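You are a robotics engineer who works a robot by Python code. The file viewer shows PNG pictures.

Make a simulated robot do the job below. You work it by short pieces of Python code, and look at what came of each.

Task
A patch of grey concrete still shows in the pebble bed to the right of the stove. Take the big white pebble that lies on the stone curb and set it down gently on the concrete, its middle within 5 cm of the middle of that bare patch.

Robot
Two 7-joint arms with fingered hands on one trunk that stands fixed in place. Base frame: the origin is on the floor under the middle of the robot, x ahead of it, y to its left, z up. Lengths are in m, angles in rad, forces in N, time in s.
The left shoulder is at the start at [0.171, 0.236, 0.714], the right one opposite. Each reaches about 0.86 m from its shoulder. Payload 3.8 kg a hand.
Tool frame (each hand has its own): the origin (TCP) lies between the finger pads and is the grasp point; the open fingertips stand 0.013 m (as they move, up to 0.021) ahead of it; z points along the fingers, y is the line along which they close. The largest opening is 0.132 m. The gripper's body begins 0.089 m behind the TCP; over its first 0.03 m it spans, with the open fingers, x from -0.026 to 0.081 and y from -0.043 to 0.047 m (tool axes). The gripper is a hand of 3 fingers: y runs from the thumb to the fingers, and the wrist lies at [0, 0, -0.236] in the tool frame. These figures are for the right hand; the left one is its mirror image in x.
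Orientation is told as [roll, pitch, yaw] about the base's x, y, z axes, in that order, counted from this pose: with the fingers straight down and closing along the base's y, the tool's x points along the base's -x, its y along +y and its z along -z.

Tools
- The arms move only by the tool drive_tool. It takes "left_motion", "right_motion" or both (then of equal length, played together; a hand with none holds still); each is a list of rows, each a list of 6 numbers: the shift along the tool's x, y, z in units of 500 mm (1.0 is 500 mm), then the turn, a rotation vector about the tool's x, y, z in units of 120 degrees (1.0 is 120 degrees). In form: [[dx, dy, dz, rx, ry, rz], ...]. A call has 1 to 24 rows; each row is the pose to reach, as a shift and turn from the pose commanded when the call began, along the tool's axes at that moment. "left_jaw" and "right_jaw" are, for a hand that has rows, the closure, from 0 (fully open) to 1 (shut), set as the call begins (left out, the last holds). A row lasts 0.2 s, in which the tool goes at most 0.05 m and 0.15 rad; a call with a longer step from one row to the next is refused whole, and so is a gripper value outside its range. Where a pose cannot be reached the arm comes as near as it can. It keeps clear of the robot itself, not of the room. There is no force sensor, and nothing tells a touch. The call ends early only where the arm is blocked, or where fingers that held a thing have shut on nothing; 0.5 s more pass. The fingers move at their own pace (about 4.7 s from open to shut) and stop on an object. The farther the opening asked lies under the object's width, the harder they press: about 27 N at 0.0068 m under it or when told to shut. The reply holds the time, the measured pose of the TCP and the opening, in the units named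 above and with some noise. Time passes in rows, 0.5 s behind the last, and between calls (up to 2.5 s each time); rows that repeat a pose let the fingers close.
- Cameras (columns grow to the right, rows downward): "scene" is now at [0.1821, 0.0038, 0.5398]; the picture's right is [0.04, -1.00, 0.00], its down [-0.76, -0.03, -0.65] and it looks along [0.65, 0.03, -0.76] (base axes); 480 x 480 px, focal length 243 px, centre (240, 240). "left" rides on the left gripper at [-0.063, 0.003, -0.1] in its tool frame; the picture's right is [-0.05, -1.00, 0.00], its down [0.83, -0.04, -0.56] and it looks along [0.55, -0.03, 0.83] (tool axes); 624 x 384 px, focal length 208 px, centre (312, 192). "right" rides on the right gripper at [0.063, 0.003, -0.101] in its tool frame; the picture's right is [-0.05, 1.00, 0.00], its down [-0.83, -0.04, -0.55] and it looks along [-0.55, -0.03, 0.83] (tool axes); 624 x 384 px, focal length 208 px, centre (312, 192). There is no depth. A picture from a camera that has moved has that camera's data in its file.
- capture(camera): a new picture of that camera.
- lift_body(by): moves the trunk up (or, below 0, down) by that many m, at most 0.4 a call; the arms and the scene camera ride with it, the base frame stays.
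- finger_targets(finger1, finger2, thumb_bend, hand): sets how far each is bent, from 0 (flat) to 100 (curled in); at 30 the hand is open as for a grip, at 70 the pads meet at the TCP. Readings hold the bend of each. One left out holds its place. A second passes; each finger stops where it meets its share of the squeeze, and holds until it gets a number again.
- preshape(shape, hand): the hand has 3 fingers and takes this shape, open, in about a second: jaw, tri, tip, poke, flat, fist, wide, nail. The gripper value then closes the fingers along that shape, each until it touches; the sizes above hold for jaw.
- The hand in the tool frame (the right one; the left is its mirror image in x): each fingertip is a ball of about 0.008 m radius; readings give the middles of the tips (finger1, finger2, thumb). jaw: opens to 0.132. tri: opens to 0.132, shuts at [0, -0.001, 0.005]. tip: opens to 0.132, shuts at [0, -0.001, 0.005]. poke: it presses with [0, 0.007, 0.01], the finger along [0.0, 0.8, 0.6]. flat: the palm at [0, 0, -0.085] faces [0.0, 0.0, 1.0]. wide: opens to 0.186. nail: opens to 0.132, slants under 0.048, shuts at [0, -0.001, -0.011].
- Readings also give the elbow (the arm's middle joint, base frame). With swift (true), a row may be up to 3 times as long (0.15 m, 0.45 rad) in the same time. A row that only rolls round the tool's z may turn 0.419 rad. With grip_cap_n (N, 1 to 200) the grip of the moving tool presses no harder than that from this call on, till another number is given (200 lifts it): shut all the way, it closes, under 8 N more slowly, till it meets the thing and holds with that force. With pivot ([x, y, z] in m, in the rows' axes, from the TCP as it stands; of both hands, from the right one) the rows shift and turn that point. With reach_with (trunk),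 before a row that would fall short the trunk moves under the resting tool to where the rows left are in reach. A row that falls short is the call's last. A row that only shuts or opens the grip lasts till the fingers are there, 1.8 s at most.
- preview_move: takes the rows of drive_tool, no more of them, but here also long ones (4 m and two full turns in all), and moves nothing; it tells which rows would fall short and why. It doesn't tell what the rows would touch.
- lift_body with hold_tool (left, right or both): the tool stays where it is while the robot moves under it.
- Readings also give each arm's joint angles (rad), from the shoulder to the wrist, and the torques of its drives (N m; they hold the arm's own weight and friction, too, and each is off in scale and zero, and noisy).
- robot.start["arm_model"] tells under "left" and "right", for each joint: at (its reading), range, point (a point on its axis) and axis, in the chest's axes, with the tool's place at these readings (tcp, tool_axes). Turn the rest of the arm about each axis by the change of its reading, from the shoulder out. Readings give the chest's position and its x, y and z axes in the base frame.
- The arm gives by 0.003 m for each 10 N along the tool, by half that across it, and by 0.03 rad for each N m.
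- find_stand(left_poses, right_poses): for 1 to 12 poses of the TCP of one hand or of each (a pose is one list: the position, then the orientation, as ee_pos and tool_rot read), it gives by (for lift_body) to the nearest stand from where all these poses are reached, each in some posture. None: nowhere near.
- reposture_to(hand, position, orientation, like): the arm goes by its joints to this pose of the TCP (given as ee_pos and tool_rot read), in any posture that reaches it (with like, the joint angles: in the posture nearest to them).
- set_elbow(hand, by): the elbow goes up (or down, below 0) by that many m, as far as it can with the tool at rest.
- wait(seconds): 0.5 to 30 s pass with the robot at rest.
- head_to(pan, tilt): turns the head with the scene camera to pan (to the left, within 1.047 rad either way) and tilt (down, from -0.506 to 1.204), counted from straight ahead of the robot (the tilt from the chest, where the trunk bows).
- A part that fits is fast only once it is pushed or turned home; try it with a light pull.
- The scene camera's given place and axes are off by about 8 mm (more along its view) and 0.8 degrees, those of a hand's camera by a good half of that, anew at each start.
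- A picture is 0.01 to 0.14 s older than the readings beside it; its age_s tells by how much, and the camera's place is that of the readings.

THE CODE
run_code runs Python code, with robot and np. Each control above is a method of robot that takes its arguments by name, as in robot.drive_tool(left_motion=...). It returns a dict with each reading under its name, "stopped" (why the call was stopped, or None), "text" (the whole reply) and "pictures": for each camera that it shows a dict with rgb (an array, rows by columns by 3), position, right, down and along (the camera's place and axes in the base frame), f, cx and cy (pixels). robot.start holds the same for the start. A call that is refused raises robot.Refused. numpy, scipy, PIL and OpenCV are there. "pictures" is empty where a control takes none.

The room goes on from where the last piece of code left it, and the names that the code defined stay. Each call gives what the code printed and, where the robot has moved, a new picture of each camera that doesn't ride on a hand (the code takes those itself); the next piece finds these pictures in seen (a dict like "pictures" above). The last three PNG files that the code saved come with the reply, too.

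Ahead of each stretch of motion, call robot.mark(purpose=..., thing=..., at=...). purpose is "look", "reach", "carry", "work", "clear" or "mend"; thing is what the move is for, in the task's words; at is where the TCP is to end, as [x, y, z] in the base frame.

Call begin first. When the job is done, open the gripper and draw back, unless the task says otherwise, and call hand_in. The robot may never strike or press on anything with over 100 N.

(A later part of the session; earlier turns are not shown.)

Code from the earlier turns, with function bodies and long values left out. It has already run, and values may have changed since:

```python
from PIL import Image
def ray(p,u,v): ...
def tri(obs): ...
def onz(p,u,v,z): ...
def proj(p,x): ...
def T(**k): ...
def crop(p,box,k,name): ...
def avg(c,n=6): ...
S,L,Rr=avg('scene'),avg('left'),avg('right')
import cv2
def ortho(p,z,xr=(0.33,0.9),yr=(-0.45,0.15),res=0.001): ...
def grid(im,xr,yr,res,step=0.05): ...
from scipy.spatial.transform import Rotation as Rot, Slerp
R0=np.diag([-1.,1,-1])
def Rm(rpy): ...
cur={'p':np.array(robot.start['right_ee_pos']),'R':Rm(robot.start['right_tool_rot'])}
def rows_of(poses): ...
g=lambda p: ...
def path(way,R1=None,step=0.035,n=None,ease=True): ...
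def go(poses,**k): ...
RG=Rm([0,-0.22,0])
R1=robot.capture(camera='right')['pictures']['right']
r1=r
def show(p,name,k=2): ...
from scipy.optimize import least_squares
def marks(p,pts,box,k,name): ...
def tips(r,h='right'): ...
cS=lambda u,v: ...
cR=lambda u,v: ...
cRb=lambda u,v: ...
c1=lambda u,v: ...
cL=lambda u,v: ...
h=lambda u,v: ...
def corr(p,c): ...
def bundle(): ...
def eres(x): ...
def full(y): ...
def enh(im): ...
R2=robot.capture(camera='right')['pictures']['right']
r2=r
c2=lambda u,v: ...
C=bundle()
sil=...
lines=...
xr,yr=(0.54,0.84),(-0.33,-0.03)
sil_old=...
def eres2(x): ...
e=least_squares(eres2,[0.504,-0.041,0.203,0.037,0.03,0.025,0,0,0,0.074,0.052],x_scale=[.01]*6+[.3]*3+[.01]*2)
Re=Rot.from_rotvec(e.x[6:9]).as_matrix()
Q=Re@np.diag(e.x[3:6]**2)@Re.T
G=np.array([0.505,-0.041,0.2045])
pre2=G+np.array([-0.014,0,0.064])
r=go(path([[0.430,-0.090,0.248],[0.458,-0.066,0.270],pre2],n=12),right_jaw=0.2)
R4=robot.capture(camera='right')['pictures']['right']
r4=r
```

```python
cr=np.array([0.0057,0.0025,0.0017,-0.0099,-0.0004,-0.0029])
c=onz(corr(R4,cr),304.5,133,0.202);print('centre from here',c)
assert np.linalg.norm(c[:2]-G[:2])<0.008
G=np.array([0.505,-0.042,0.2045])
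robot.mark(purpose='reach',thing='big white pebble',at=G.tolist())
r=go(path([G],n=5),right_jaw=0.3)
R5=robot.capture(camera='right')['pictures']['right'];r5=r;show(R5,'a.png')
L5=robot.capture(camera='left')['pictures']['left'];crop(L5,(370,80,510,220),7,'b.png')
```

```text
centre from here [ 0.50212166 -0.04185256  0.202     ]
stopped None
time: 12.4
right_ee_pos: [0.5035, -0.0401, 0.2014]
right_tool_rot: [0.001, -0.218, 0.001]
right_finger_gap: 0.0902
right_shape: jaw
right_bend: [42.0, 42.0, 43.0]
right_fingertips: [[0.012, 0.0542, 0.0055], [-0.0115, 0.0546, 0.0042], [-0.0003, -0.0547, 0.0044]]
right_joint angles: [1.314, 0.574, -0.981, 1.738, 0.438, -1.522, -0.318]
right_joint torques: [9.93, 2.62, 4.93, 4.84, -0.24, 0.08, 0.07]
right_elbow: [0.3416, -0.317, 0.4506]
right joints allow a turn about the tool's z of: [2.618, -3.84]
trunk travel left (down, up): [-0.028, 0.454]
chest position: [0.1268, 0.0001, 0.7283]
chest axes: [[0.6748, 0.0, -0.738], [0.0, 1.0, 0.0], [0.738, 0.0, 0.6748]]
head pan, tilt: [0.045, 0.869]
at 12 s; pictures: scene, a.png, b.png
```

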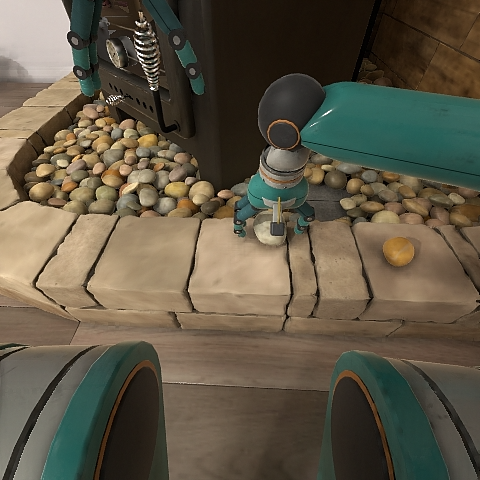

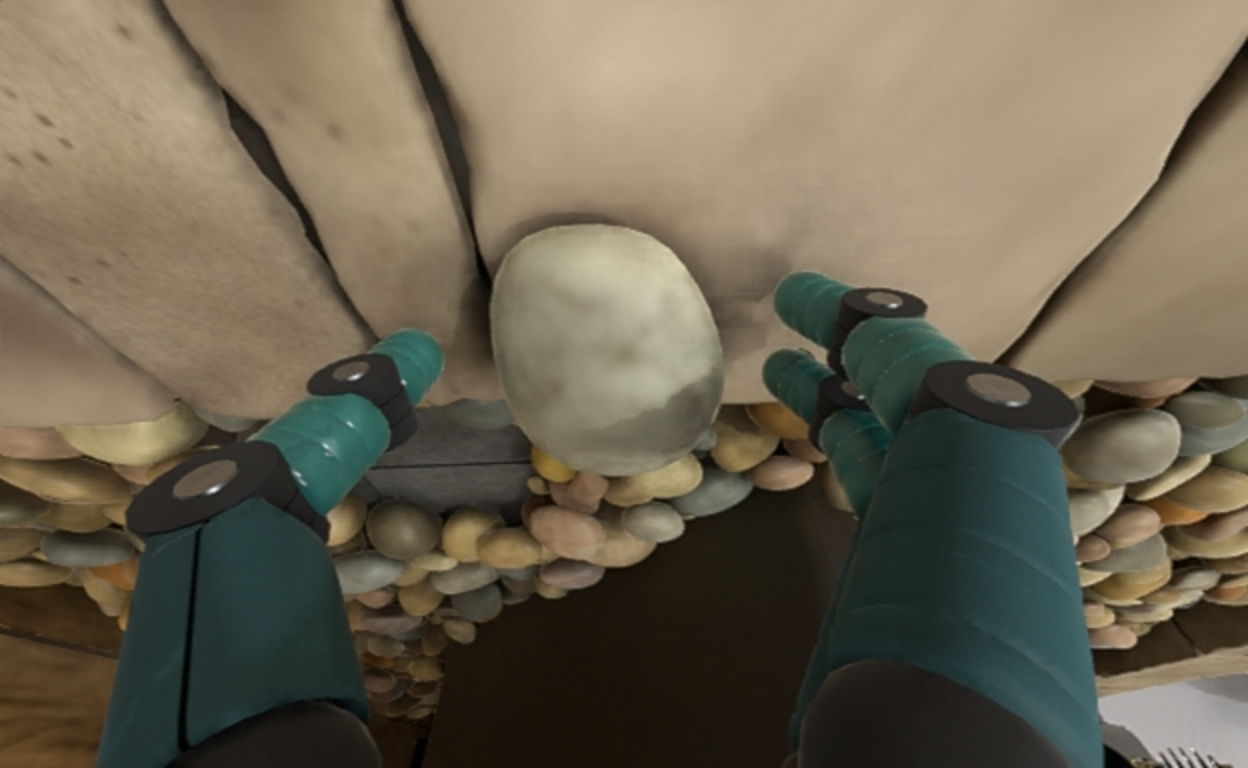

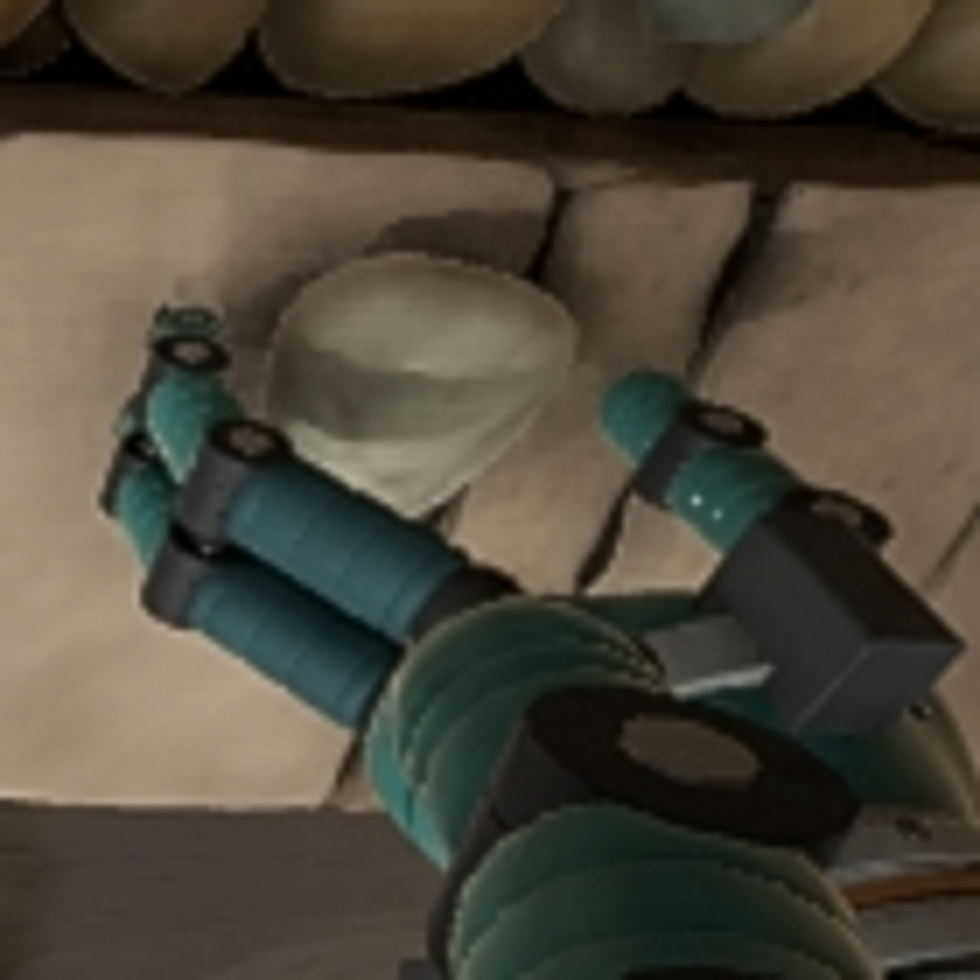

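```python
r=go([(G,RG)],right_jaw=1.0,grip_cap_n=20)
R6=robot.capture(camera='right')['pictures']['right'];r6=r;show(R6,'a.png')
L6=robot.capture(camera='left')['pictures']['left'];crop(L6,(370,80,510,220),7,'b.png')
```

```text
stopped None
time: 14.9
right_ee_pos: [0.5036, -0.0406, 0.2014]
right_tool_rot: [-0.001, -0.218, 0.001]
right_finger_gap: 0.0533
right_shape: jaw
right_bend: [56.0, 52.0, 53.0]
right_fingertips: [[0.0117, 0.031, 0.0047], [-0.0116, 0.0365, 0.0048], [-0.0001, -0.0364, 0.0032]]
right_joint angles: [1.314, 0.574, -0.983, 1.738, 0.438, -1.524, -0.318]
right_joint torques: [10.96, 1.05, 4.81, 4.77, -0.06, 0.21, 0.04]
right_elbow: [0.3416, -0.317, 0.4506]
right joints allow a turn about the tool's z of: [2.618, -3.84]
trunk travel left (down, up): [-0.028, 0.454]
chest position: [0.1268, 0.0001, 0.7283]
chest axes: [[0.6747, 0.0, -0.7381], [0.0, 1.0, 0.0], [0.7381, 0.0, 0.6747]]
head pan, tilt: [0.045, 0.869]
at 15 s; pictures: scene, a.png, b.png
```

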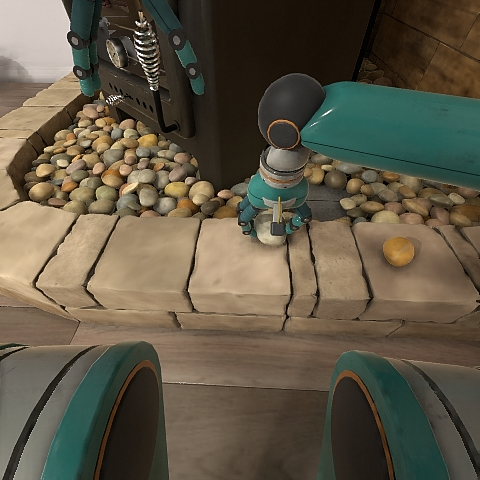

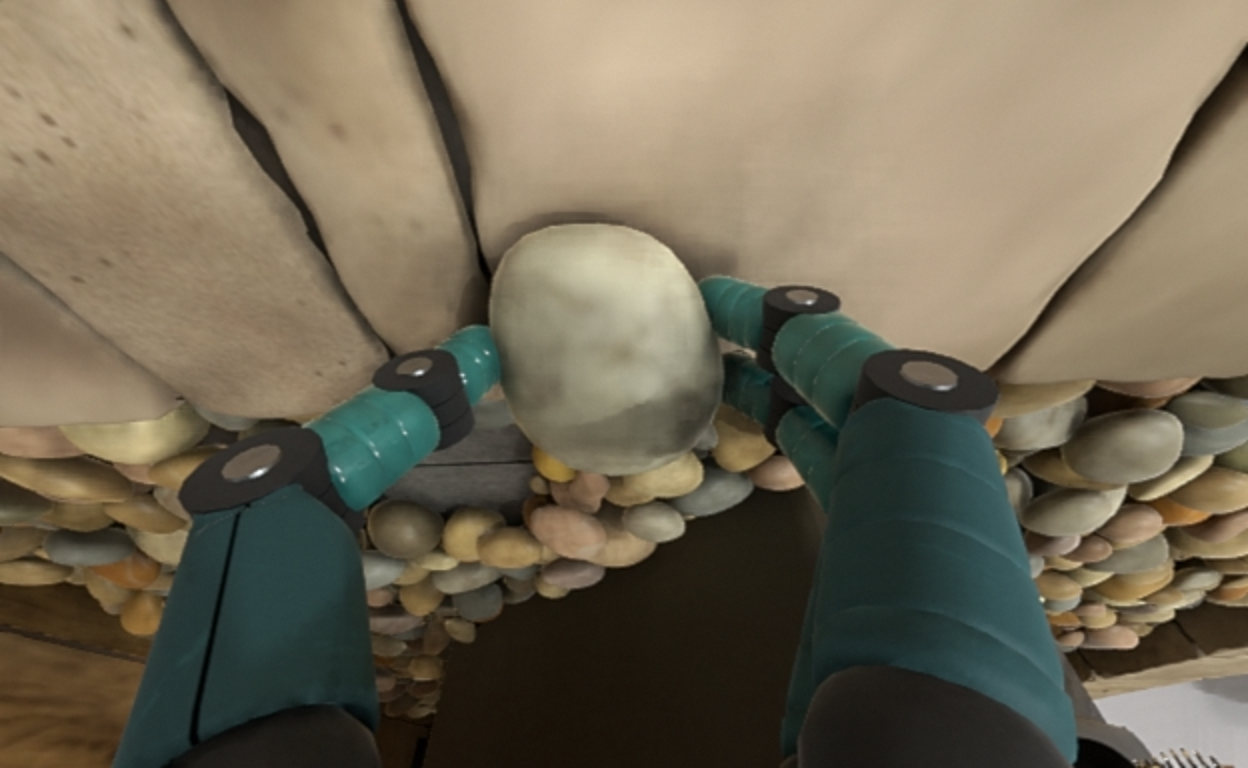

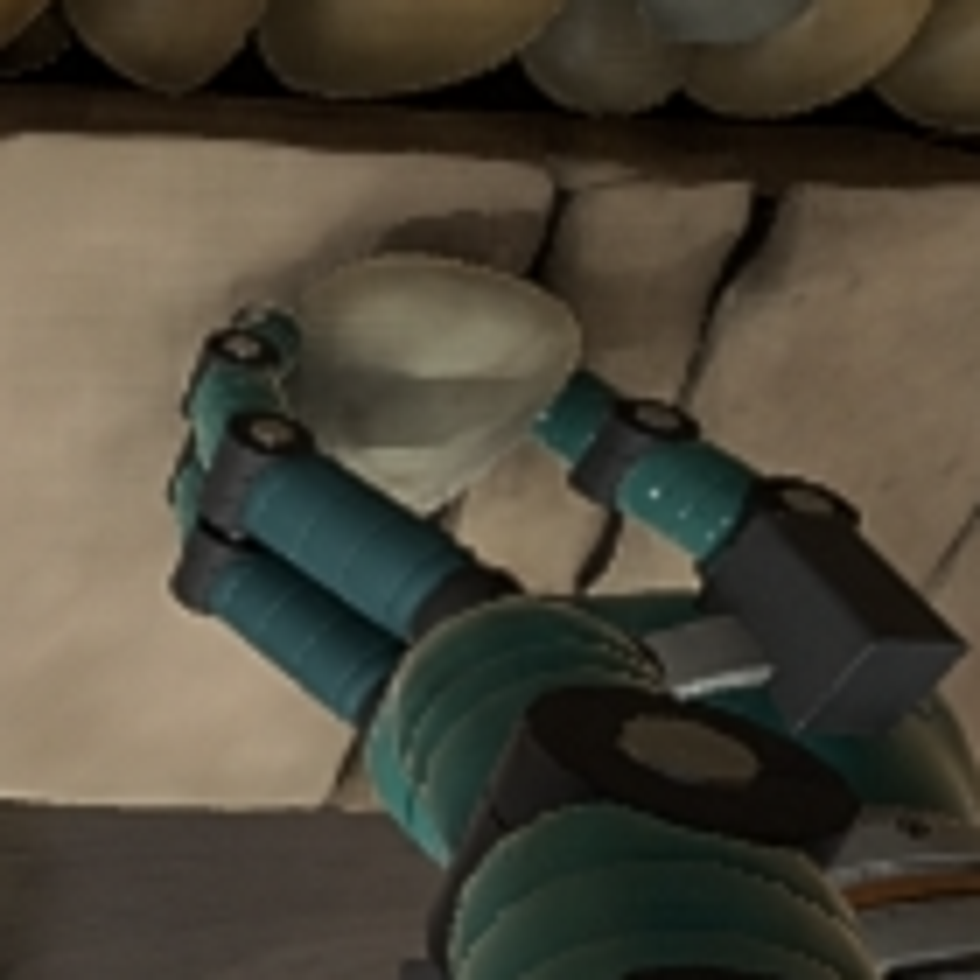

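```python
cur['p']=np.array([0.5036,-0.0404,0.2014])
A=np.array([0.683,-0.177,0.175])
poses=path([[0.508,-0.044,0.240],[0.55,-0.077,0.262],[0.635,-0.145,0.252],[0.677,-0.174,0.215],A],n=15)
pv=robot.preview_move(right_motion=rows_of(poses+[(np.array([0.684,-0.177,0.125]),RG)]))['text'];print(pv)
assert pv.startswith('every')
robot.mark(purpose='carry',thing='big white pebble',at=[0.684,-0.177,0.132])
r=go(poses)
R7=robot.capture(camera='right')['pictures']['right'];r7=r;show(R7,'a.png')
S7=robot.capture(camera='scene')['pictures']['scene'];crop(S7,(250,110,380,240),7,'b.png')
L7=robot.capture(camera='left')['pictures']['left'];crop(L7,(430,0,624,130),6,'c.png')
```

```text
every row is in reach
right fingertips at the last pose, as now bent (base frame): [[0.675, -0.146, 0.12], [0.698, -0.14, 0.126], [0.686, -0.213, 0.124]]
stopped None
time: 18.4
right_ee_pos: [0.6848, -0.1772, 0.1776]
right_tool_rot: [0.001, -0.218, 0.001]
right_finger_gap: 0.0532
right_shape: jaw
right_bend: [56.0, 53.0, 53.0]
right_fingertips: [[0.0117, 0.031, 0.0047], [-0.0116, 0.0365, 0.0048], [-0.0001, -0.0364, 0.0032]]
right_joint angles: [1.489, 0.668, -0.806, 1.105, 0.733, -1.155, -0.878]
right_joint torques: [15.45, 6.55, 5.74, 4.06, -0.31, 0.15, 0.06]
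right_elbow: [0.3948, -0.3313, 0.4995]
right joints allow a turn about the tool's z of: [4.887, -2.269]
trunk travel left (down, up): [-0.028, 0.454]
chest position: [0.1268, 0.0001, 0.7287]
chest axes: [[0.6747, 0.0, -0.7381], [0.0, 1.0, 0.0], [0.7381, 0.0, 0.6747]]
head pan, tilt: [0.045, 0.869]
at 18 s; pictures: scene, a.png, b.png, c.png
```

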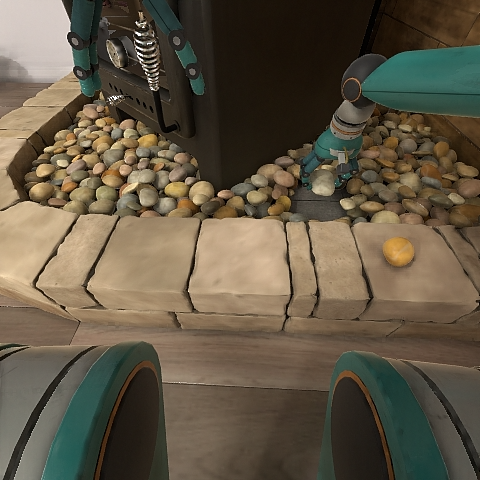

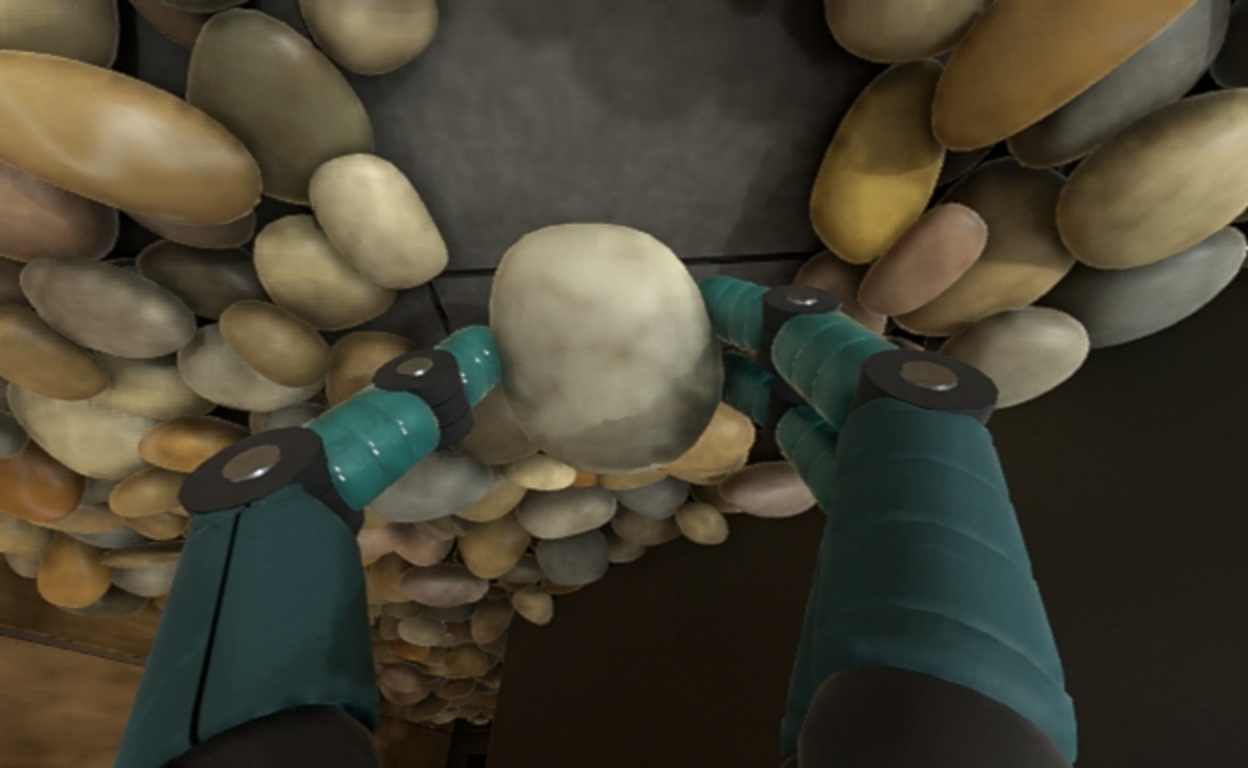

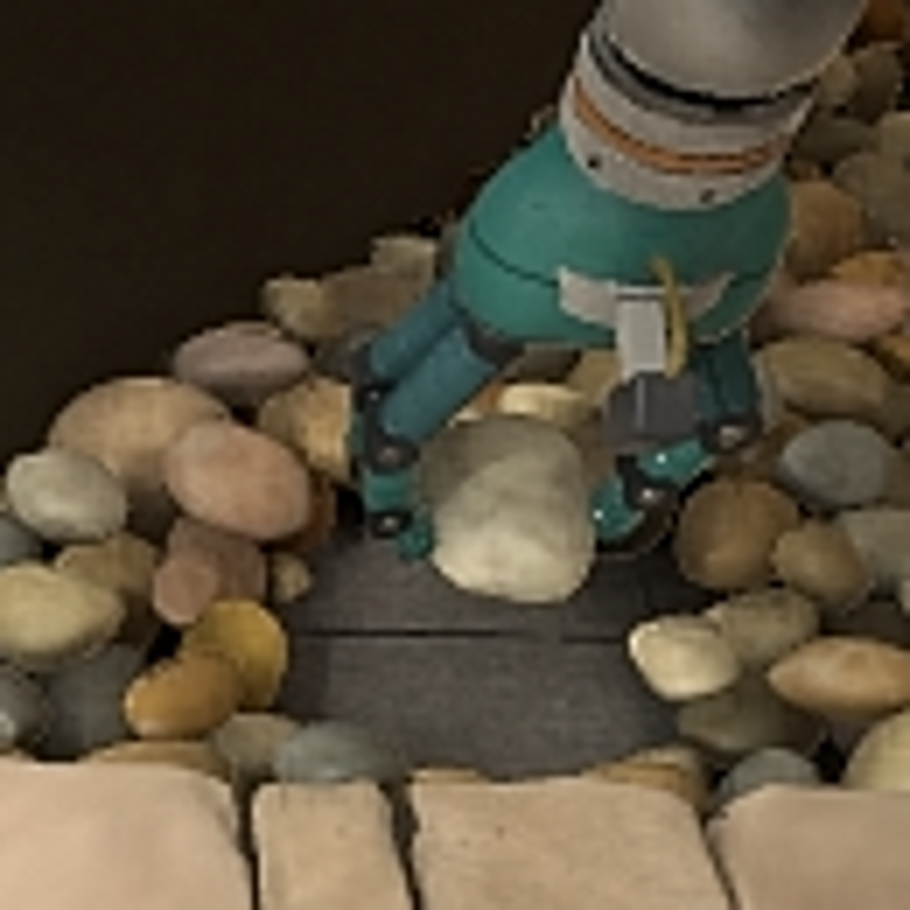

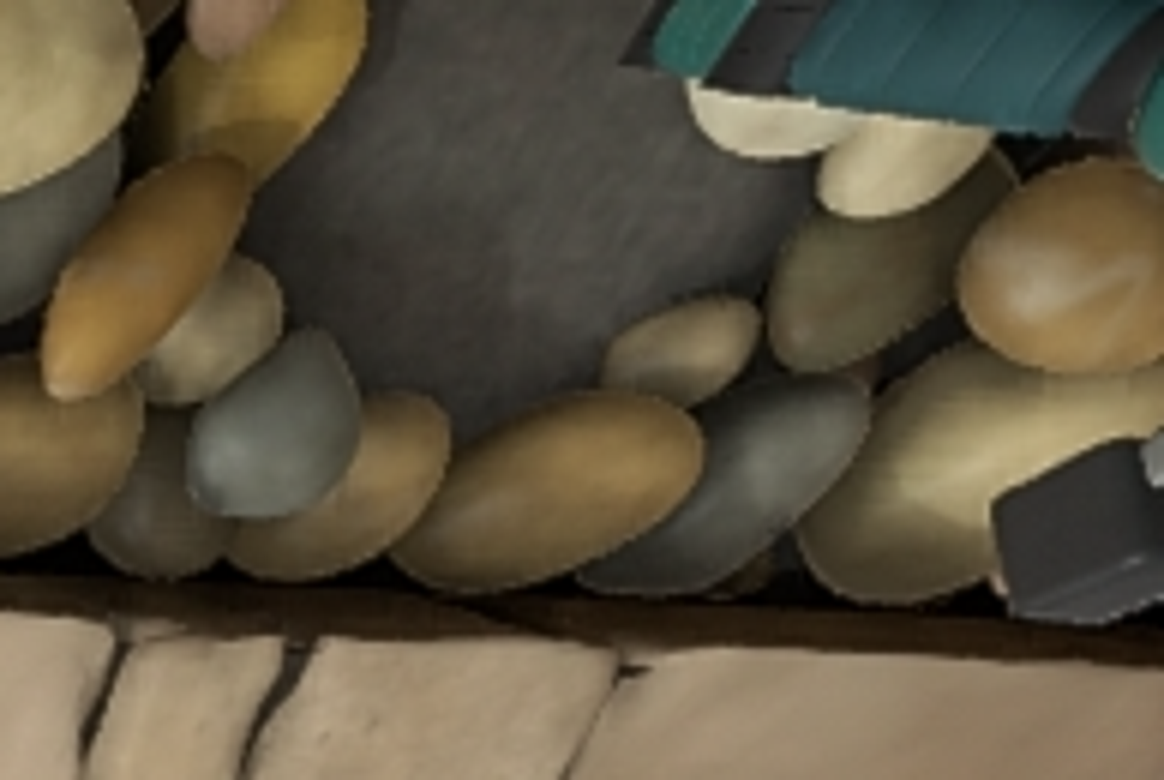

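```python
def seam(p,pts):
    g=p['rgb'].astype(float).mean(2);o=[]
    for u,v in pts:
        u=int(u/2);v=int(v/2);col=g[v-3:v+4,u-1:u+2].mean(1);w=np.clip(np.median(col)-col,0,None)
        o.append((u+0.5,v-3+0.5+(w@np.arange(7))/w.sum()))
    return o
LS={'r2':(R2,[(490,508),(540,507),(590,505)]),'r4':(R4,[(430,411),(480,409),(520,408)]),'r5':(R5,[(410,465),(460,463),(510,462)]),'r7':(R7,[(465,273),(480,272),(700,261),(740,259),(780,257)]),'r0':(Rr,[(735,361),(790,358),(820,357)])}
for z in (0.1,0.105,0.11,0.115):
    print(z,{k:np.round([onz(corr(p,cr),*uv,z)[0] for uv in seam(p,pts)],4).tolist() for k,(p,pts) in LS.items()})
c4,c6,cc1,cc2=[corr(p,cr) for p in (R4,R6,R1,R2)]
print('dot1',tri([(c4,*h(257,110)),(c6,*h(48,119)),(cc1,*c1(459,360)),(C['r'],*cR(325,263))]))
print('spot narrow stone',tri([(c4,*h(439,118)),(c6,*h(338,130)),(cc2,*c2(593,394))]))
print('dot7',tri([(c4,*h(499,288)),(c6,*h(439,375)),(cc1,*c1(775,611)),(C['r'],*cR(511,707))][::1]))
xr,yr=(0.58,0.8),(-0.29,-0.07)
Image.fromarray(np.hstack([grid(ortho(p,0.125,xr,yr,0.0004),xr,yr,0.0004,0.02) for p in (corr(R7,cr),C['r'])])).save('a.png')
print(robot.preview_move(right_motion=[[0,0,0,0,0,0]])['text']); print(tips(r7))
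```

```text
0.1 {'r2': [0.7207, 0.7193, 0.7188], 'r4': [0.7098, 0.7099, 0.7085], 'r5': [0.7119, 0.7123, 0.7118], 'r7': [0.7027, 0.7029, 0.7022, 0.7024, 0.7022], 'r0': [0.7054, 0.7056, 0.7059]}
0.105 {'r2': [0.711, 0.7096, 0.7091], 'r4': [0.704, 0.704, 0.7027], 'r5': [0.7042, 0.7047, 0.7041], 'r7': [0.6997, 0.6999, 0.6993, 0.6994, 0.6993], 'r0': [0.7023, 0.7024, 0.7028]}
0.11 {'r2': [0.7012, 0.6998, 0.6993], 'r4': [0.6981, 0.6982, 0.6968], 'r5': [0.6965, 0.697, 0.6964], 'r7': [0.6967, 0.6969, 0.6963, 0.6965, 0.6963], 'r0': [0.6992, 0.6993, 0.6997]}
0.115 {'r2': [0.6914, 0.6901, 0.6896], 'r4': [0.6922, 0.6923, 0.691], 'r5': [0.6889, 0.6893, 0.6887], 'r7': [0.6937, 0.6939, 0.6934, 0.6935, 0.6934], 'r0': [0.6961, 0.6962, 0.6966]}
dot1 (array([ 0.4468, -0.1625,  0.1793]), [0.0015, 0.0008, 0.0009, 0.0003])
spot narrow stone (array([ 0.452 , -0.0992,  0.1802]), [0.0008, 0.001, 0.0004])
dot7 (array([ 0.5259, -0.1013,  0.1805]), [0.0036, 0.0032, 0.0008, 0.001])
every row is in reach
right fingertips at the last pose, as now bent (base frame): [[0.674, -0.146, 0.17], [0.697, -0.14, 0.176], [0.685, -0.213, 0.174]]
[[ 0.67435572 -0.14620574  0.17051106]
 [ 0.69711918 -0.14068288  0.17545806]
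 [ 0.68563399 -0.21359597  0.17446183]]
at 18 s; pictures: scene, a.png
```

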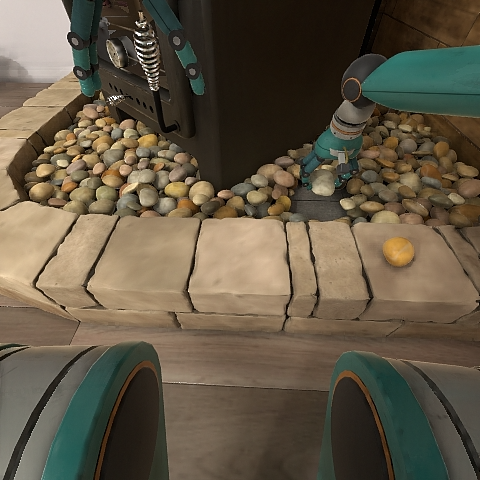

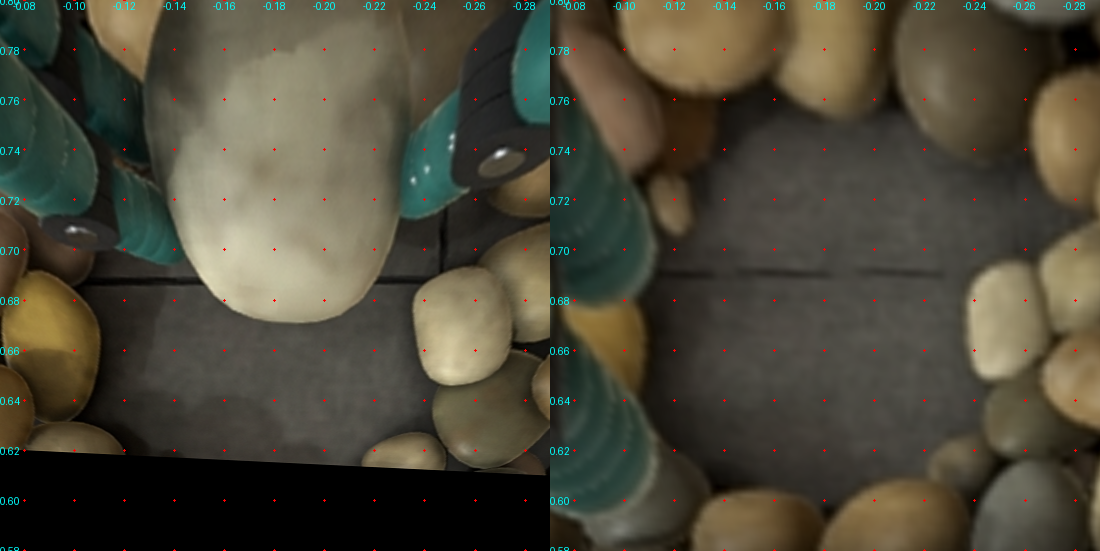

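```python
cur['p']=np.array([0.6846,-0.177,0.1775])
D=np.array([0.684,-0.175,0.1315]);p0=cur['p'].copy()
robot.mark(purpose='carry',thing='big white pebble',at=D.tolist())
r=go([(p0+(D-p0)*t,RG) for t in (0.18,0.4,0.6,0.75,0.85,0.92,0.97,1.0)])
R8=robot.capture(camera='right')['pictures']['right'];r8=r;show(R8,'a.png')
S8=robot.capture(camera='scene')['pictures']['scene'];crop(S8,(250,110,380,240),7,'b.png')
```

```text
stopped None
time: 20.3
right_ee_pos: [0.6822, -0.175, 0.1308]
right_tool_rot: [0.001, -0.218, 0.001]
right_finger_gap: 0.0532
right_shape: jaw
right_bend: [56.0, 53.0, 53.0]
right_fingertips: [[0.0117, 0.031, 0.0047], [-0.0116, 0.0365, 0.0048], [-0.0001, -0.0364, 0.0032]]
right_joint angles: [1.489, 0.578, -0.822, 0.906, 0.717, -1.026, -0.937]
right_joint torques: [15.95, 5.47, 5.03, 3.87, -0.16, 0.22, -0.01]
right_elbow: [0.3902, -0.3022, 0.4869]
right joints allow a turn about the tool's z of: [4.712, -2.269]
trunk travel left (down, up): [-0.028, 0.454]
chest position: [0.1268, 0.0, 0.7287]
chest axes: [[0.6747, 0.0, -0.7381], [0.0, 1.0, 0.0001], [0.7381, -0.0001, 0.6747]]
head pan, tilt: [0.045, 0.869]
at 20 s; pictures: scene, a.png, b.png
```

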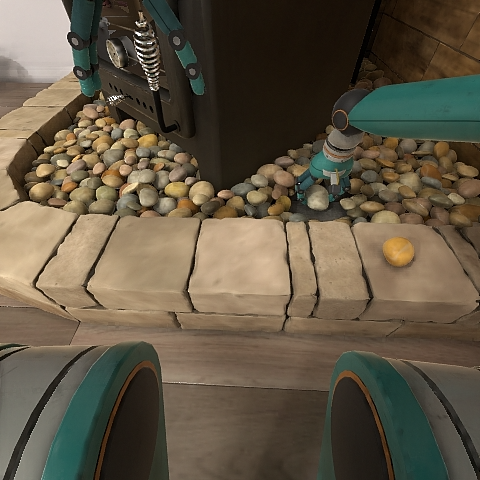

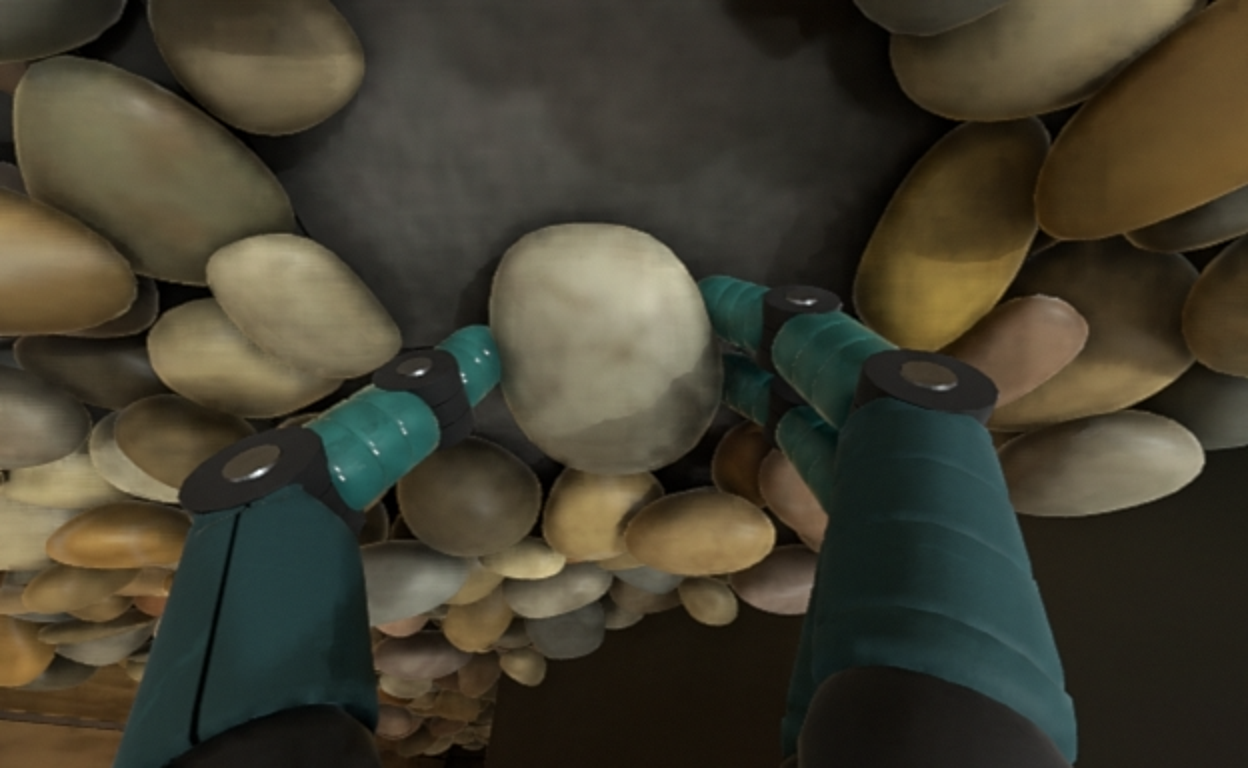

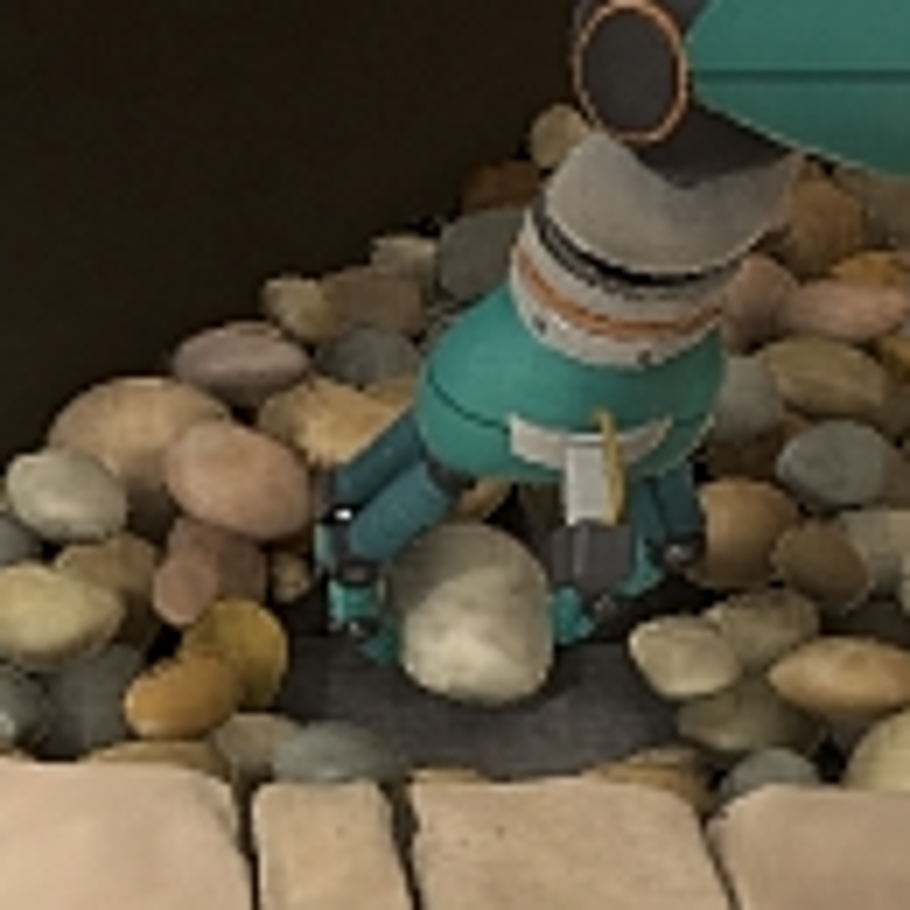

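```python
D2=D-[0,0,0.0025]
r=go([((D+D2)/2,RG),(D2,RG)])
R9=robot.capture(camera='right')['pictures']['right'];r9=r;show(R9,'a.png')
def shift(a,b,box):
    f=lambda p:cv2.cvtColor(p['rgb'],cv2.COLOR_RGB2GRAY)[box[1]:box[3],box[0]:box[2]].astype(np.float32)
    return cv2.findTransformECC(f(a),f(b),np.eye(2,3,dtype=np.float32),cv2.MOTION_TRANSLATION)[1][:,2]
for a,b in ((R7,R8),(R8,R9)): print(shift(a,b,(255,105,345,140)))
print('bg',shift(R8,R9,(100,110,190,170)),shift(R8,R9,(200,240,390,300)))
```

```text
stopped None
time: 21.0
right_ee_pos: [0.6823, -0.1751, 0.1304]
right_tool_rot: [0.001, -0.218, 0.001]
right_finger_gap: 0.0532
right_shape: jaw
right_bend: [56.0, 53.0, 53.0]
right_fingertips: [[0.0117, 0.031, 0.0047], [-0.0116, 0.0365, 0.0048], [-0.0001, -0.0364, 0.0032]]
right_joint angles: [1.489, 0.574, -0.822, 0.895, 0.717, -1.019, -0.941]
right_joint torques: [16.12, 5.12, 4.82, 3.45, -0.24, 0.31, 0.02]
right_elbow: [0.3934, -0.3, 0.4874]
right joints allow a turn about the tool's z of: [4.712, -2.269]
trunk travel left (down, up): [-0.028, 0.454]
chest position: [0.1268, 0.0001, 0.7287]
chest axes: [[0.6747, 0.0, -0.7381], [0.0, 1.0, 0.0], [0.7381, 0.0, 0.6747]]
head pan, tilt: [0.045, 0.869]
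[0.4909201  0.71133274]
[-0.05217921  0.07235145]
bg [-0.92196476  2.1915812 ] [0.5232066 2.1952481]
at 21 s; pictures: scene, a.png
```

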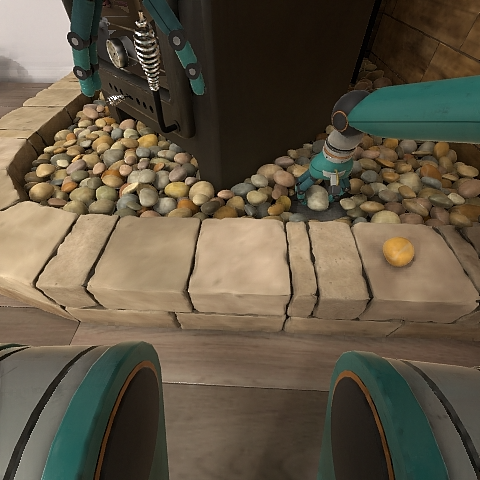

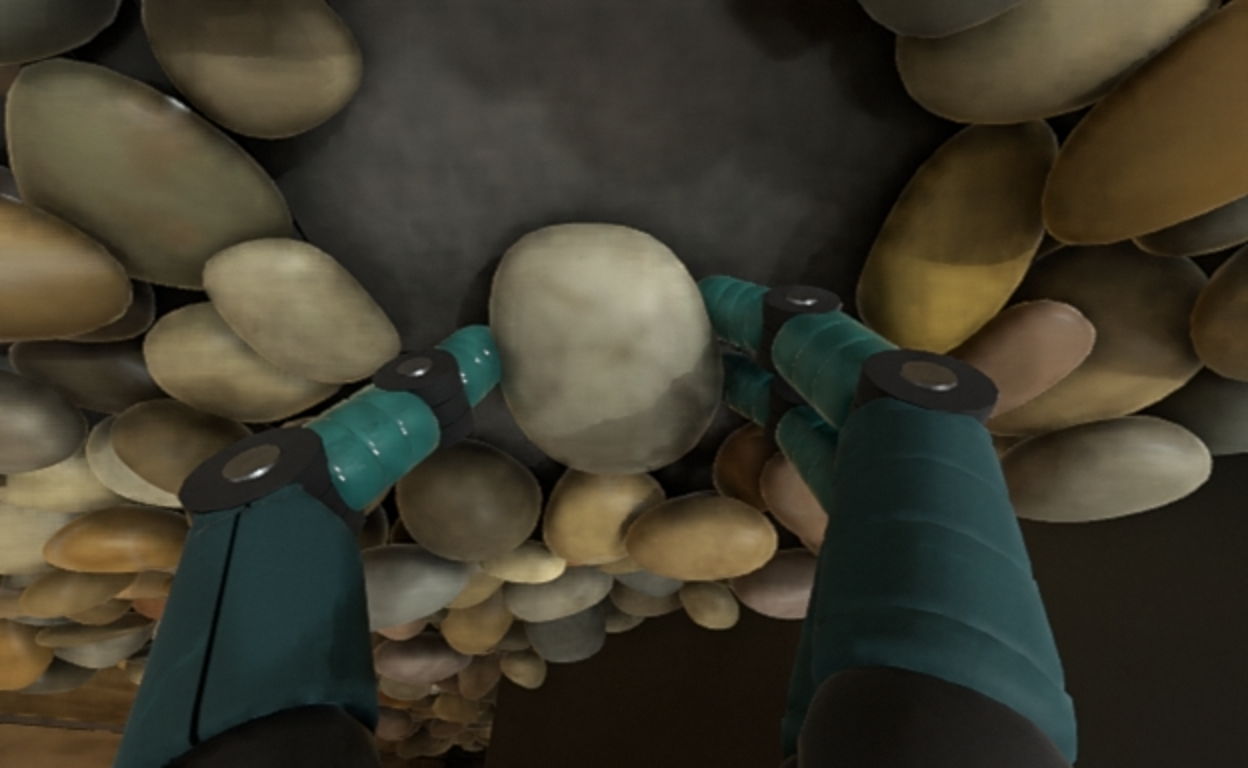

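```python
AM=robot.start['arm_model']['right']
def fk(r):
    q=np.array(r['right_joint angles'])-np.array(AM['at']);p=np.array(AM['tcp']);R=np.array(AM['tool_axes']).T
    for i in range(6,-1,-1):
        ax=np.array(AM['axis'][i]);M=Rot.from_rotvec(ax/np.linalg.norm(ax)*q[i]).as_matrix();o=np.array(AM['point'][i]);p=o+M@(p-o);R=M@R
    Cx=np.array(r['chest axes']).T
    return np.array(r['chest position'])+Cx@p,Cx@R
for n,rr,pp in (('0',robot.start,Rr),('1',r1,R1),('2',r2,R2),('4',r4,R4),('5',r5,R5),('6',r6,R6),('7',r7,R7),('8',r8,R8),('9',r9,R9)):
    p,R=fk(rr);print(n,p.round(4),Rot.from_matrix(R@R0).as_euler('xyz').round(4),rr['right_ee_pos'],(pp['position']-rr['right_ee_pos']).round(4),pp['along'])
def camfk(p,rr):
    q=dict(p);q['position']=p['position']-np.array(rr['right_ee_pos'])+fk(rr)[0];return corr(q,cr)
def sweep(a,b,xr,yr,zs,res=0.0005):
    for z in zs:
        f=lambda p,m:(lambda g:cv2.GaussianBlur(g,(0,0),1.5)-cv2.GaussianBlur(g,(0,0),8))(np.log(ortho(p,z,(xr[0]-m,xr[1]+m),(yr[0]-m,yr[1]+m),res).astype(np.float32).mean(2)+1))
        m=cv2.matchTemplate(f(a,0.008),f(b,0),cv2.TM_CCOEFF_NORMED);i=np.unravel_index(m.argmax(),m.shape)
        print(round(z,4),round(float(m.max()),3),(np.array(i)-16)*res)
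sweep(camfk(R7,r7),camfk(R9,r9),(0.615,0.645),(-0.205,-0.15),np.arange(0.095,0.121,0.005))
print()
sweep(camfk(R4,r4),camfk(R5,r5),(0.432,0.468),(-0.07,0.02),np.arange(0.165,0.191,0.005))
xr,yr=(0.6,0.73),(-0.26,-0.1)
Image.fromarray(np.hstack([grid(np.clip(ortho(p,0.108,xr,yr,0.00025).astype(float)*2.5,0,255).astype(np.uint8),xr,yr,0.00025,0.02) for p in (camfk(R7,r7),camfk(R9,r9))])).save('a.png')
RD={'r2':r2,'r4':r4,'r5':r5,'r7':r7,'r0':robot.start}
for z in (0.1,0.105,0.11,0.115):
    print(z,{k:np.round(np.mean([onz(camfk(p,RD[k]),*uv,z)[0] for uv in seam(p,pts)]),4).tolist() for k,(p,pts) in LS.items()},onz(camfk(R9,r9),*h(408,347),z).round(4))
```

```text
0 [ 0.5108 -0.3297  0.41  ] [-0.0001 -0.0009 -0.0007] [0.5107, -0.3309, 0.4098] [-0.0624  0.0035  0.0995] [ 0.5561 -0.0281 -0.8307]
1 [ 0.4072 -0.0933  0.28  ] [-0.0004 -0.218   0.0023] [0.4081, -0.0931, 0.28] [-0.0819  0.003   0.0836] [ 0.7223 -0.0301 -0.6909]
2 [ 0.4289 -0.0929  0.2043] [ 0.0005 -0.2183  0.0032] [0.4286, -0.094, 0.2033] [-0.0806  0.0027  0.0851] [ 0.7208 -0.028  -0.6926]
4 [ 0.4909 -0.0401  0.2689] [-0.001  -0.218   0.0008] [0.4917, -0.0389, 0.2687] [-0.083   0.0008  0.0842] [ 0.7205 -0.0289 -0.6928]
5 [ 0.5043 -0.0411  0.2017] [-0.0011 -0.2177  0.0004] [0.5035, -0.0401, 0.2014] [-0.0806  0.001   0.0839] [ 0.7211 -0.0291 -0.6923]
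6 [ 0.5034 -0.0416  0.2012] [-0.004  -0.2163  0.0023] [0.5036, -0.0406, 0.2014] [-0.081   0.0017  0.0837] [ 0.7217 -0.0305 -0.6915]
7 [ 0.6848 -0.1762  0.1782] [ 0.0013 -0.2186  0.0025] [0.6848, -0.1772, 0.1776] [-0.0818  0.0022  0.0839] [ 0.7206 -0.028  -0.6927]
8 [ 0.6821 -0.1749  0.1319] [ 0.0004 -0.2173  0.0011] [0.6822, -0.175, 0.1308] [-0.0824  0.0023  0.0849] [ 0.721  -0.0276 -0.6924]
9 [ 0.6819 -0.1754  0.1297] [ 1.000e-04 -2.173e-01  6.000e-04] [0.6823, -0.1751, 0.1304] [-0.0827  0.0019  0.084 ] [ 0.7207 -0.0268 -0.6926]
0.095 0.259 [ 0.008 -0.008]
0.1 0.299 [ 0.008 -0.008]
0.105 0.315 [0.008  0.0065]
0.11 0.319 [0.007  0.0035]
0.115 0.316 [0.0065 0.005 ]
0.12 0.287 [0.0055 0.0045]

0.165 0.268 [ 0.008 -0.008]
0.17 0.268 [ 0.008 -0.008]
0.175 0.266 [ 0.008 -0.008]
0.18 0.266 [ 0.008 -0.008]
0.185 0.268 [ 0.008 -0.008]
0.19 0.263 [ 0.008 -0.008]
0.1 {'r2': 0.7219, 'r4': 0.7088, 'r5': 0.7133, 'r7': 0.7028, 'r0': 0.7059} [ 0.6995 -0.2502  0.1   ]
0.105 {'r2': 0.7122, 'r4': 0.703, 'r5': 0.7056, 'r7': 0.6998, 'r0': 0.7028} [ 0.6952 -0.2466  0.105 ]
0.11 {'r2': 0.7024, 'r4': 0.6971, 'r5': 0.6979, 'r7': 0.6969, 'r0': 0.6996} [ 0.691 -0.243  0.11 ]
0.115 {'r2': 0.6927, 'r4': 0.6913, 'r5': 0.6902, 'r7': 0.6939, 'r0': 0.6965} [ 0.6868 -0.2394  0.115 ]
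at 21 s; pictures: a.png
```

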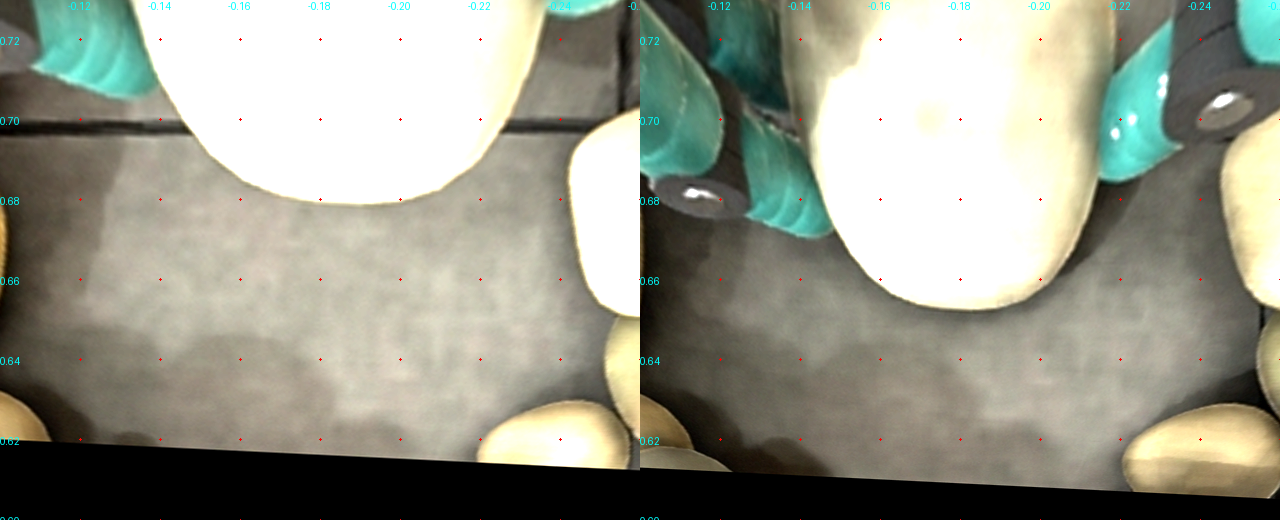

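```python
def jz(rr):
    o=[]
    for i in range(7):
        q=dict(rr);a=list(rr['right_joint angles']);a[i]+=1e-4;q['right_joint angles']=a;o.append((fk(q)[0]-fk(rr)[0])[2]/1e-4)
    return np.array(o)
print(jz(r9).round(3))
D3=D2-[0,0,0.0025]
r=go([((D3+D2)/2,RG),(D3,RG)])
R10=robot.capture(camera='right')['pictures']['right'];r10=r;show(R10,'a.png')
print(fk(r10)[0],np.array(r10['right_joint torques'])-r9['right_joint torques'])
print(shift(R9,R10,(255,105,345,140)),'bg',shift(R9,R10,(100,110,190,170)),shift(R9,R10,(200,240,390,300)))
```

```text
[ 0.517  0.105  0.185  0.192 -0.026  0.041  0.   ]
stopped None
time: 21.5
right_ee_pos: [0.683, -0.1754, 0.1285]
right_tool_rot: [-0.001, -0.218, 0.001]
right_finger_gap: 0.0532
right_shape: jaw
right_bend: [56.0, 53.0, 53.0]
right_fingertips: [[0.0117, 0.031, 0.0047], [-0.0116, 0.0365, 0.0048], [-0.0001, -0.0364, 0.0032]]
right_joint angles: [1.494, 0.567, -0.822, 0.88, 0.717, -1.014, -0.946]
right_joint torques: [14.56, 5.36, 4.48, 3.57, -0.25, 0.32, 0.06]
right_elbow: [0.3916, -0.2989, 0.4858]
right joints allow a turn about the tool's z of: [4.712, -2.269]
trunk travel left (down, up): [-0.028, 0.454]
chest position: [0.1266, 0.0001, 0.7287]
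chest axes: [[0.675, -0.0001, -0.7378], [0.0, 1.0, -0.0001], [0.7378, 0.0, 0.675]]
head pan, tilt: [0.045, 0.869]
[ 0.68340352 -0.17465199  0.12910924] [-1.56  0.24 -0.34  0.12 -0.01  0.01  0.04]
[0.12121709 0.04564917] bg [-2.536346   -0.93325293] [0.04567247 0.9130416 ]
at 22 s; pictures: scene, a.png
```

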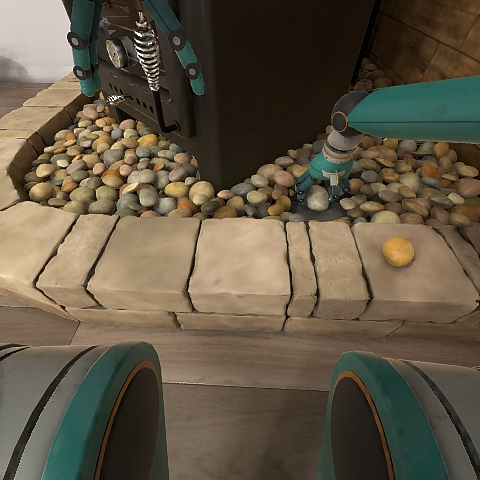

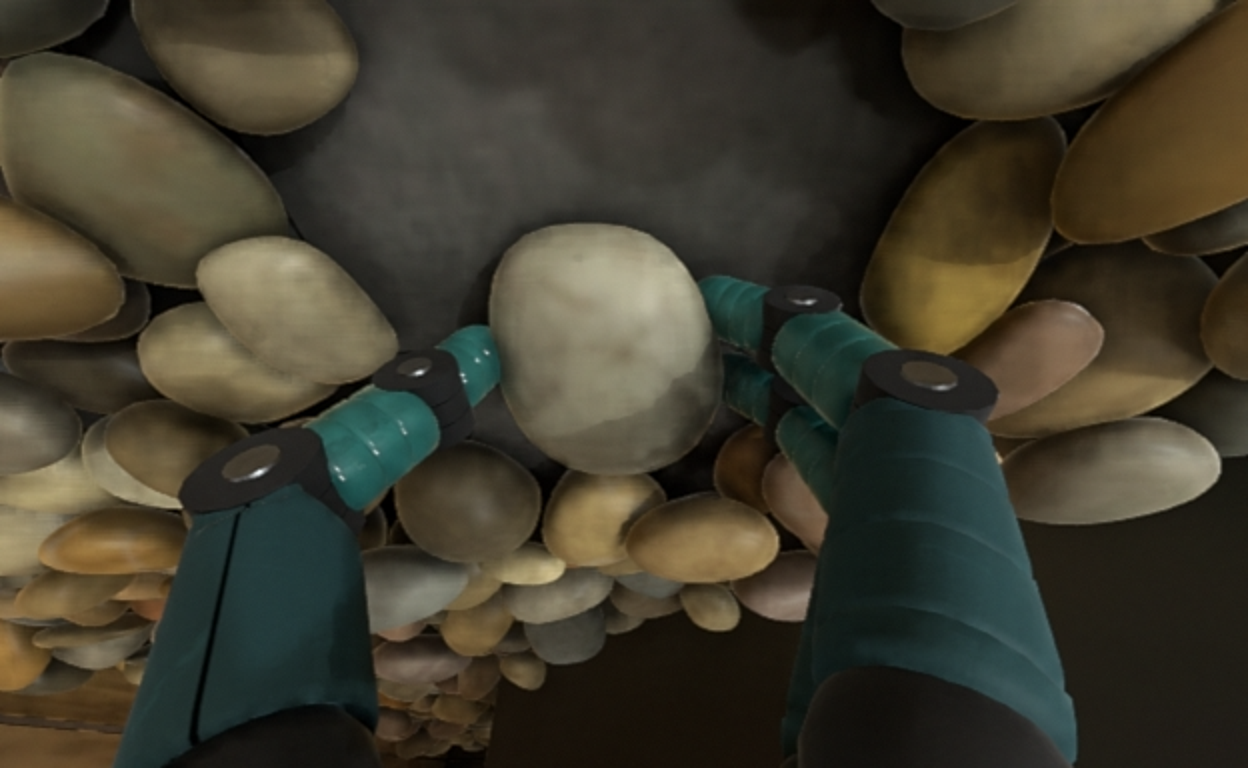

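```python
E=np.array([0.60,-0.25,0.32])
robot.mark(purpose='clear',thing='big white pebble',at=E.tolist())
r=go([(D3,RG)],right_jaw=0.43)
R11=robot.capture(camera='right')['pictures']['right'];show(R11,'a.png')
print(shift(R10,R11,(255,105,345,140)),'bg',shift(R10,R11,(250,240,370,300)))
```

```text
stopped None
time: 22.7
right_ee_pos: [0.6827, -0.1751, 0.127]
right_tool_rot: [0.001, -0.218, 0.001]
right_finger_gap: 0.0747
right_shape: jaw
right_bend: [47.0, 47.0, 48.0]
right_fingertips: [[0.0116, 0.0447, 0.0049], [-0.0125, 0.0466, 0.0046], [-0.0003, -0.0471, 0.0037]]
right_joint angles: [1.494, 0.564, -0.822, 0.871, 0.719, -1.007, -0.951]
right_joint torques: [13.9, 5.27, 4.3, 3.35, -0.11, 0.12, 0.02]
right_elbow: [0.3921, -0.2964, 0.4864]
right joints allow a turn about the tool's z of: [4.712, -2.269]
trunk travel left (down, up): [-0.028, 0.454]
chest position: [0.1267, 0.0001, 0.7287]
chest axes: [[0.6749, 0.0, -0.7379], [0.0, 1.0, 0.0], [0.7379, 0.0, 0.6749]]
head pan, tilt: [0.045, 0.869]
[-0.15982436  1.2888075 ] bg [-0.39156872  2.227536  ]
at 23 s; pictures: scene, a.png
```

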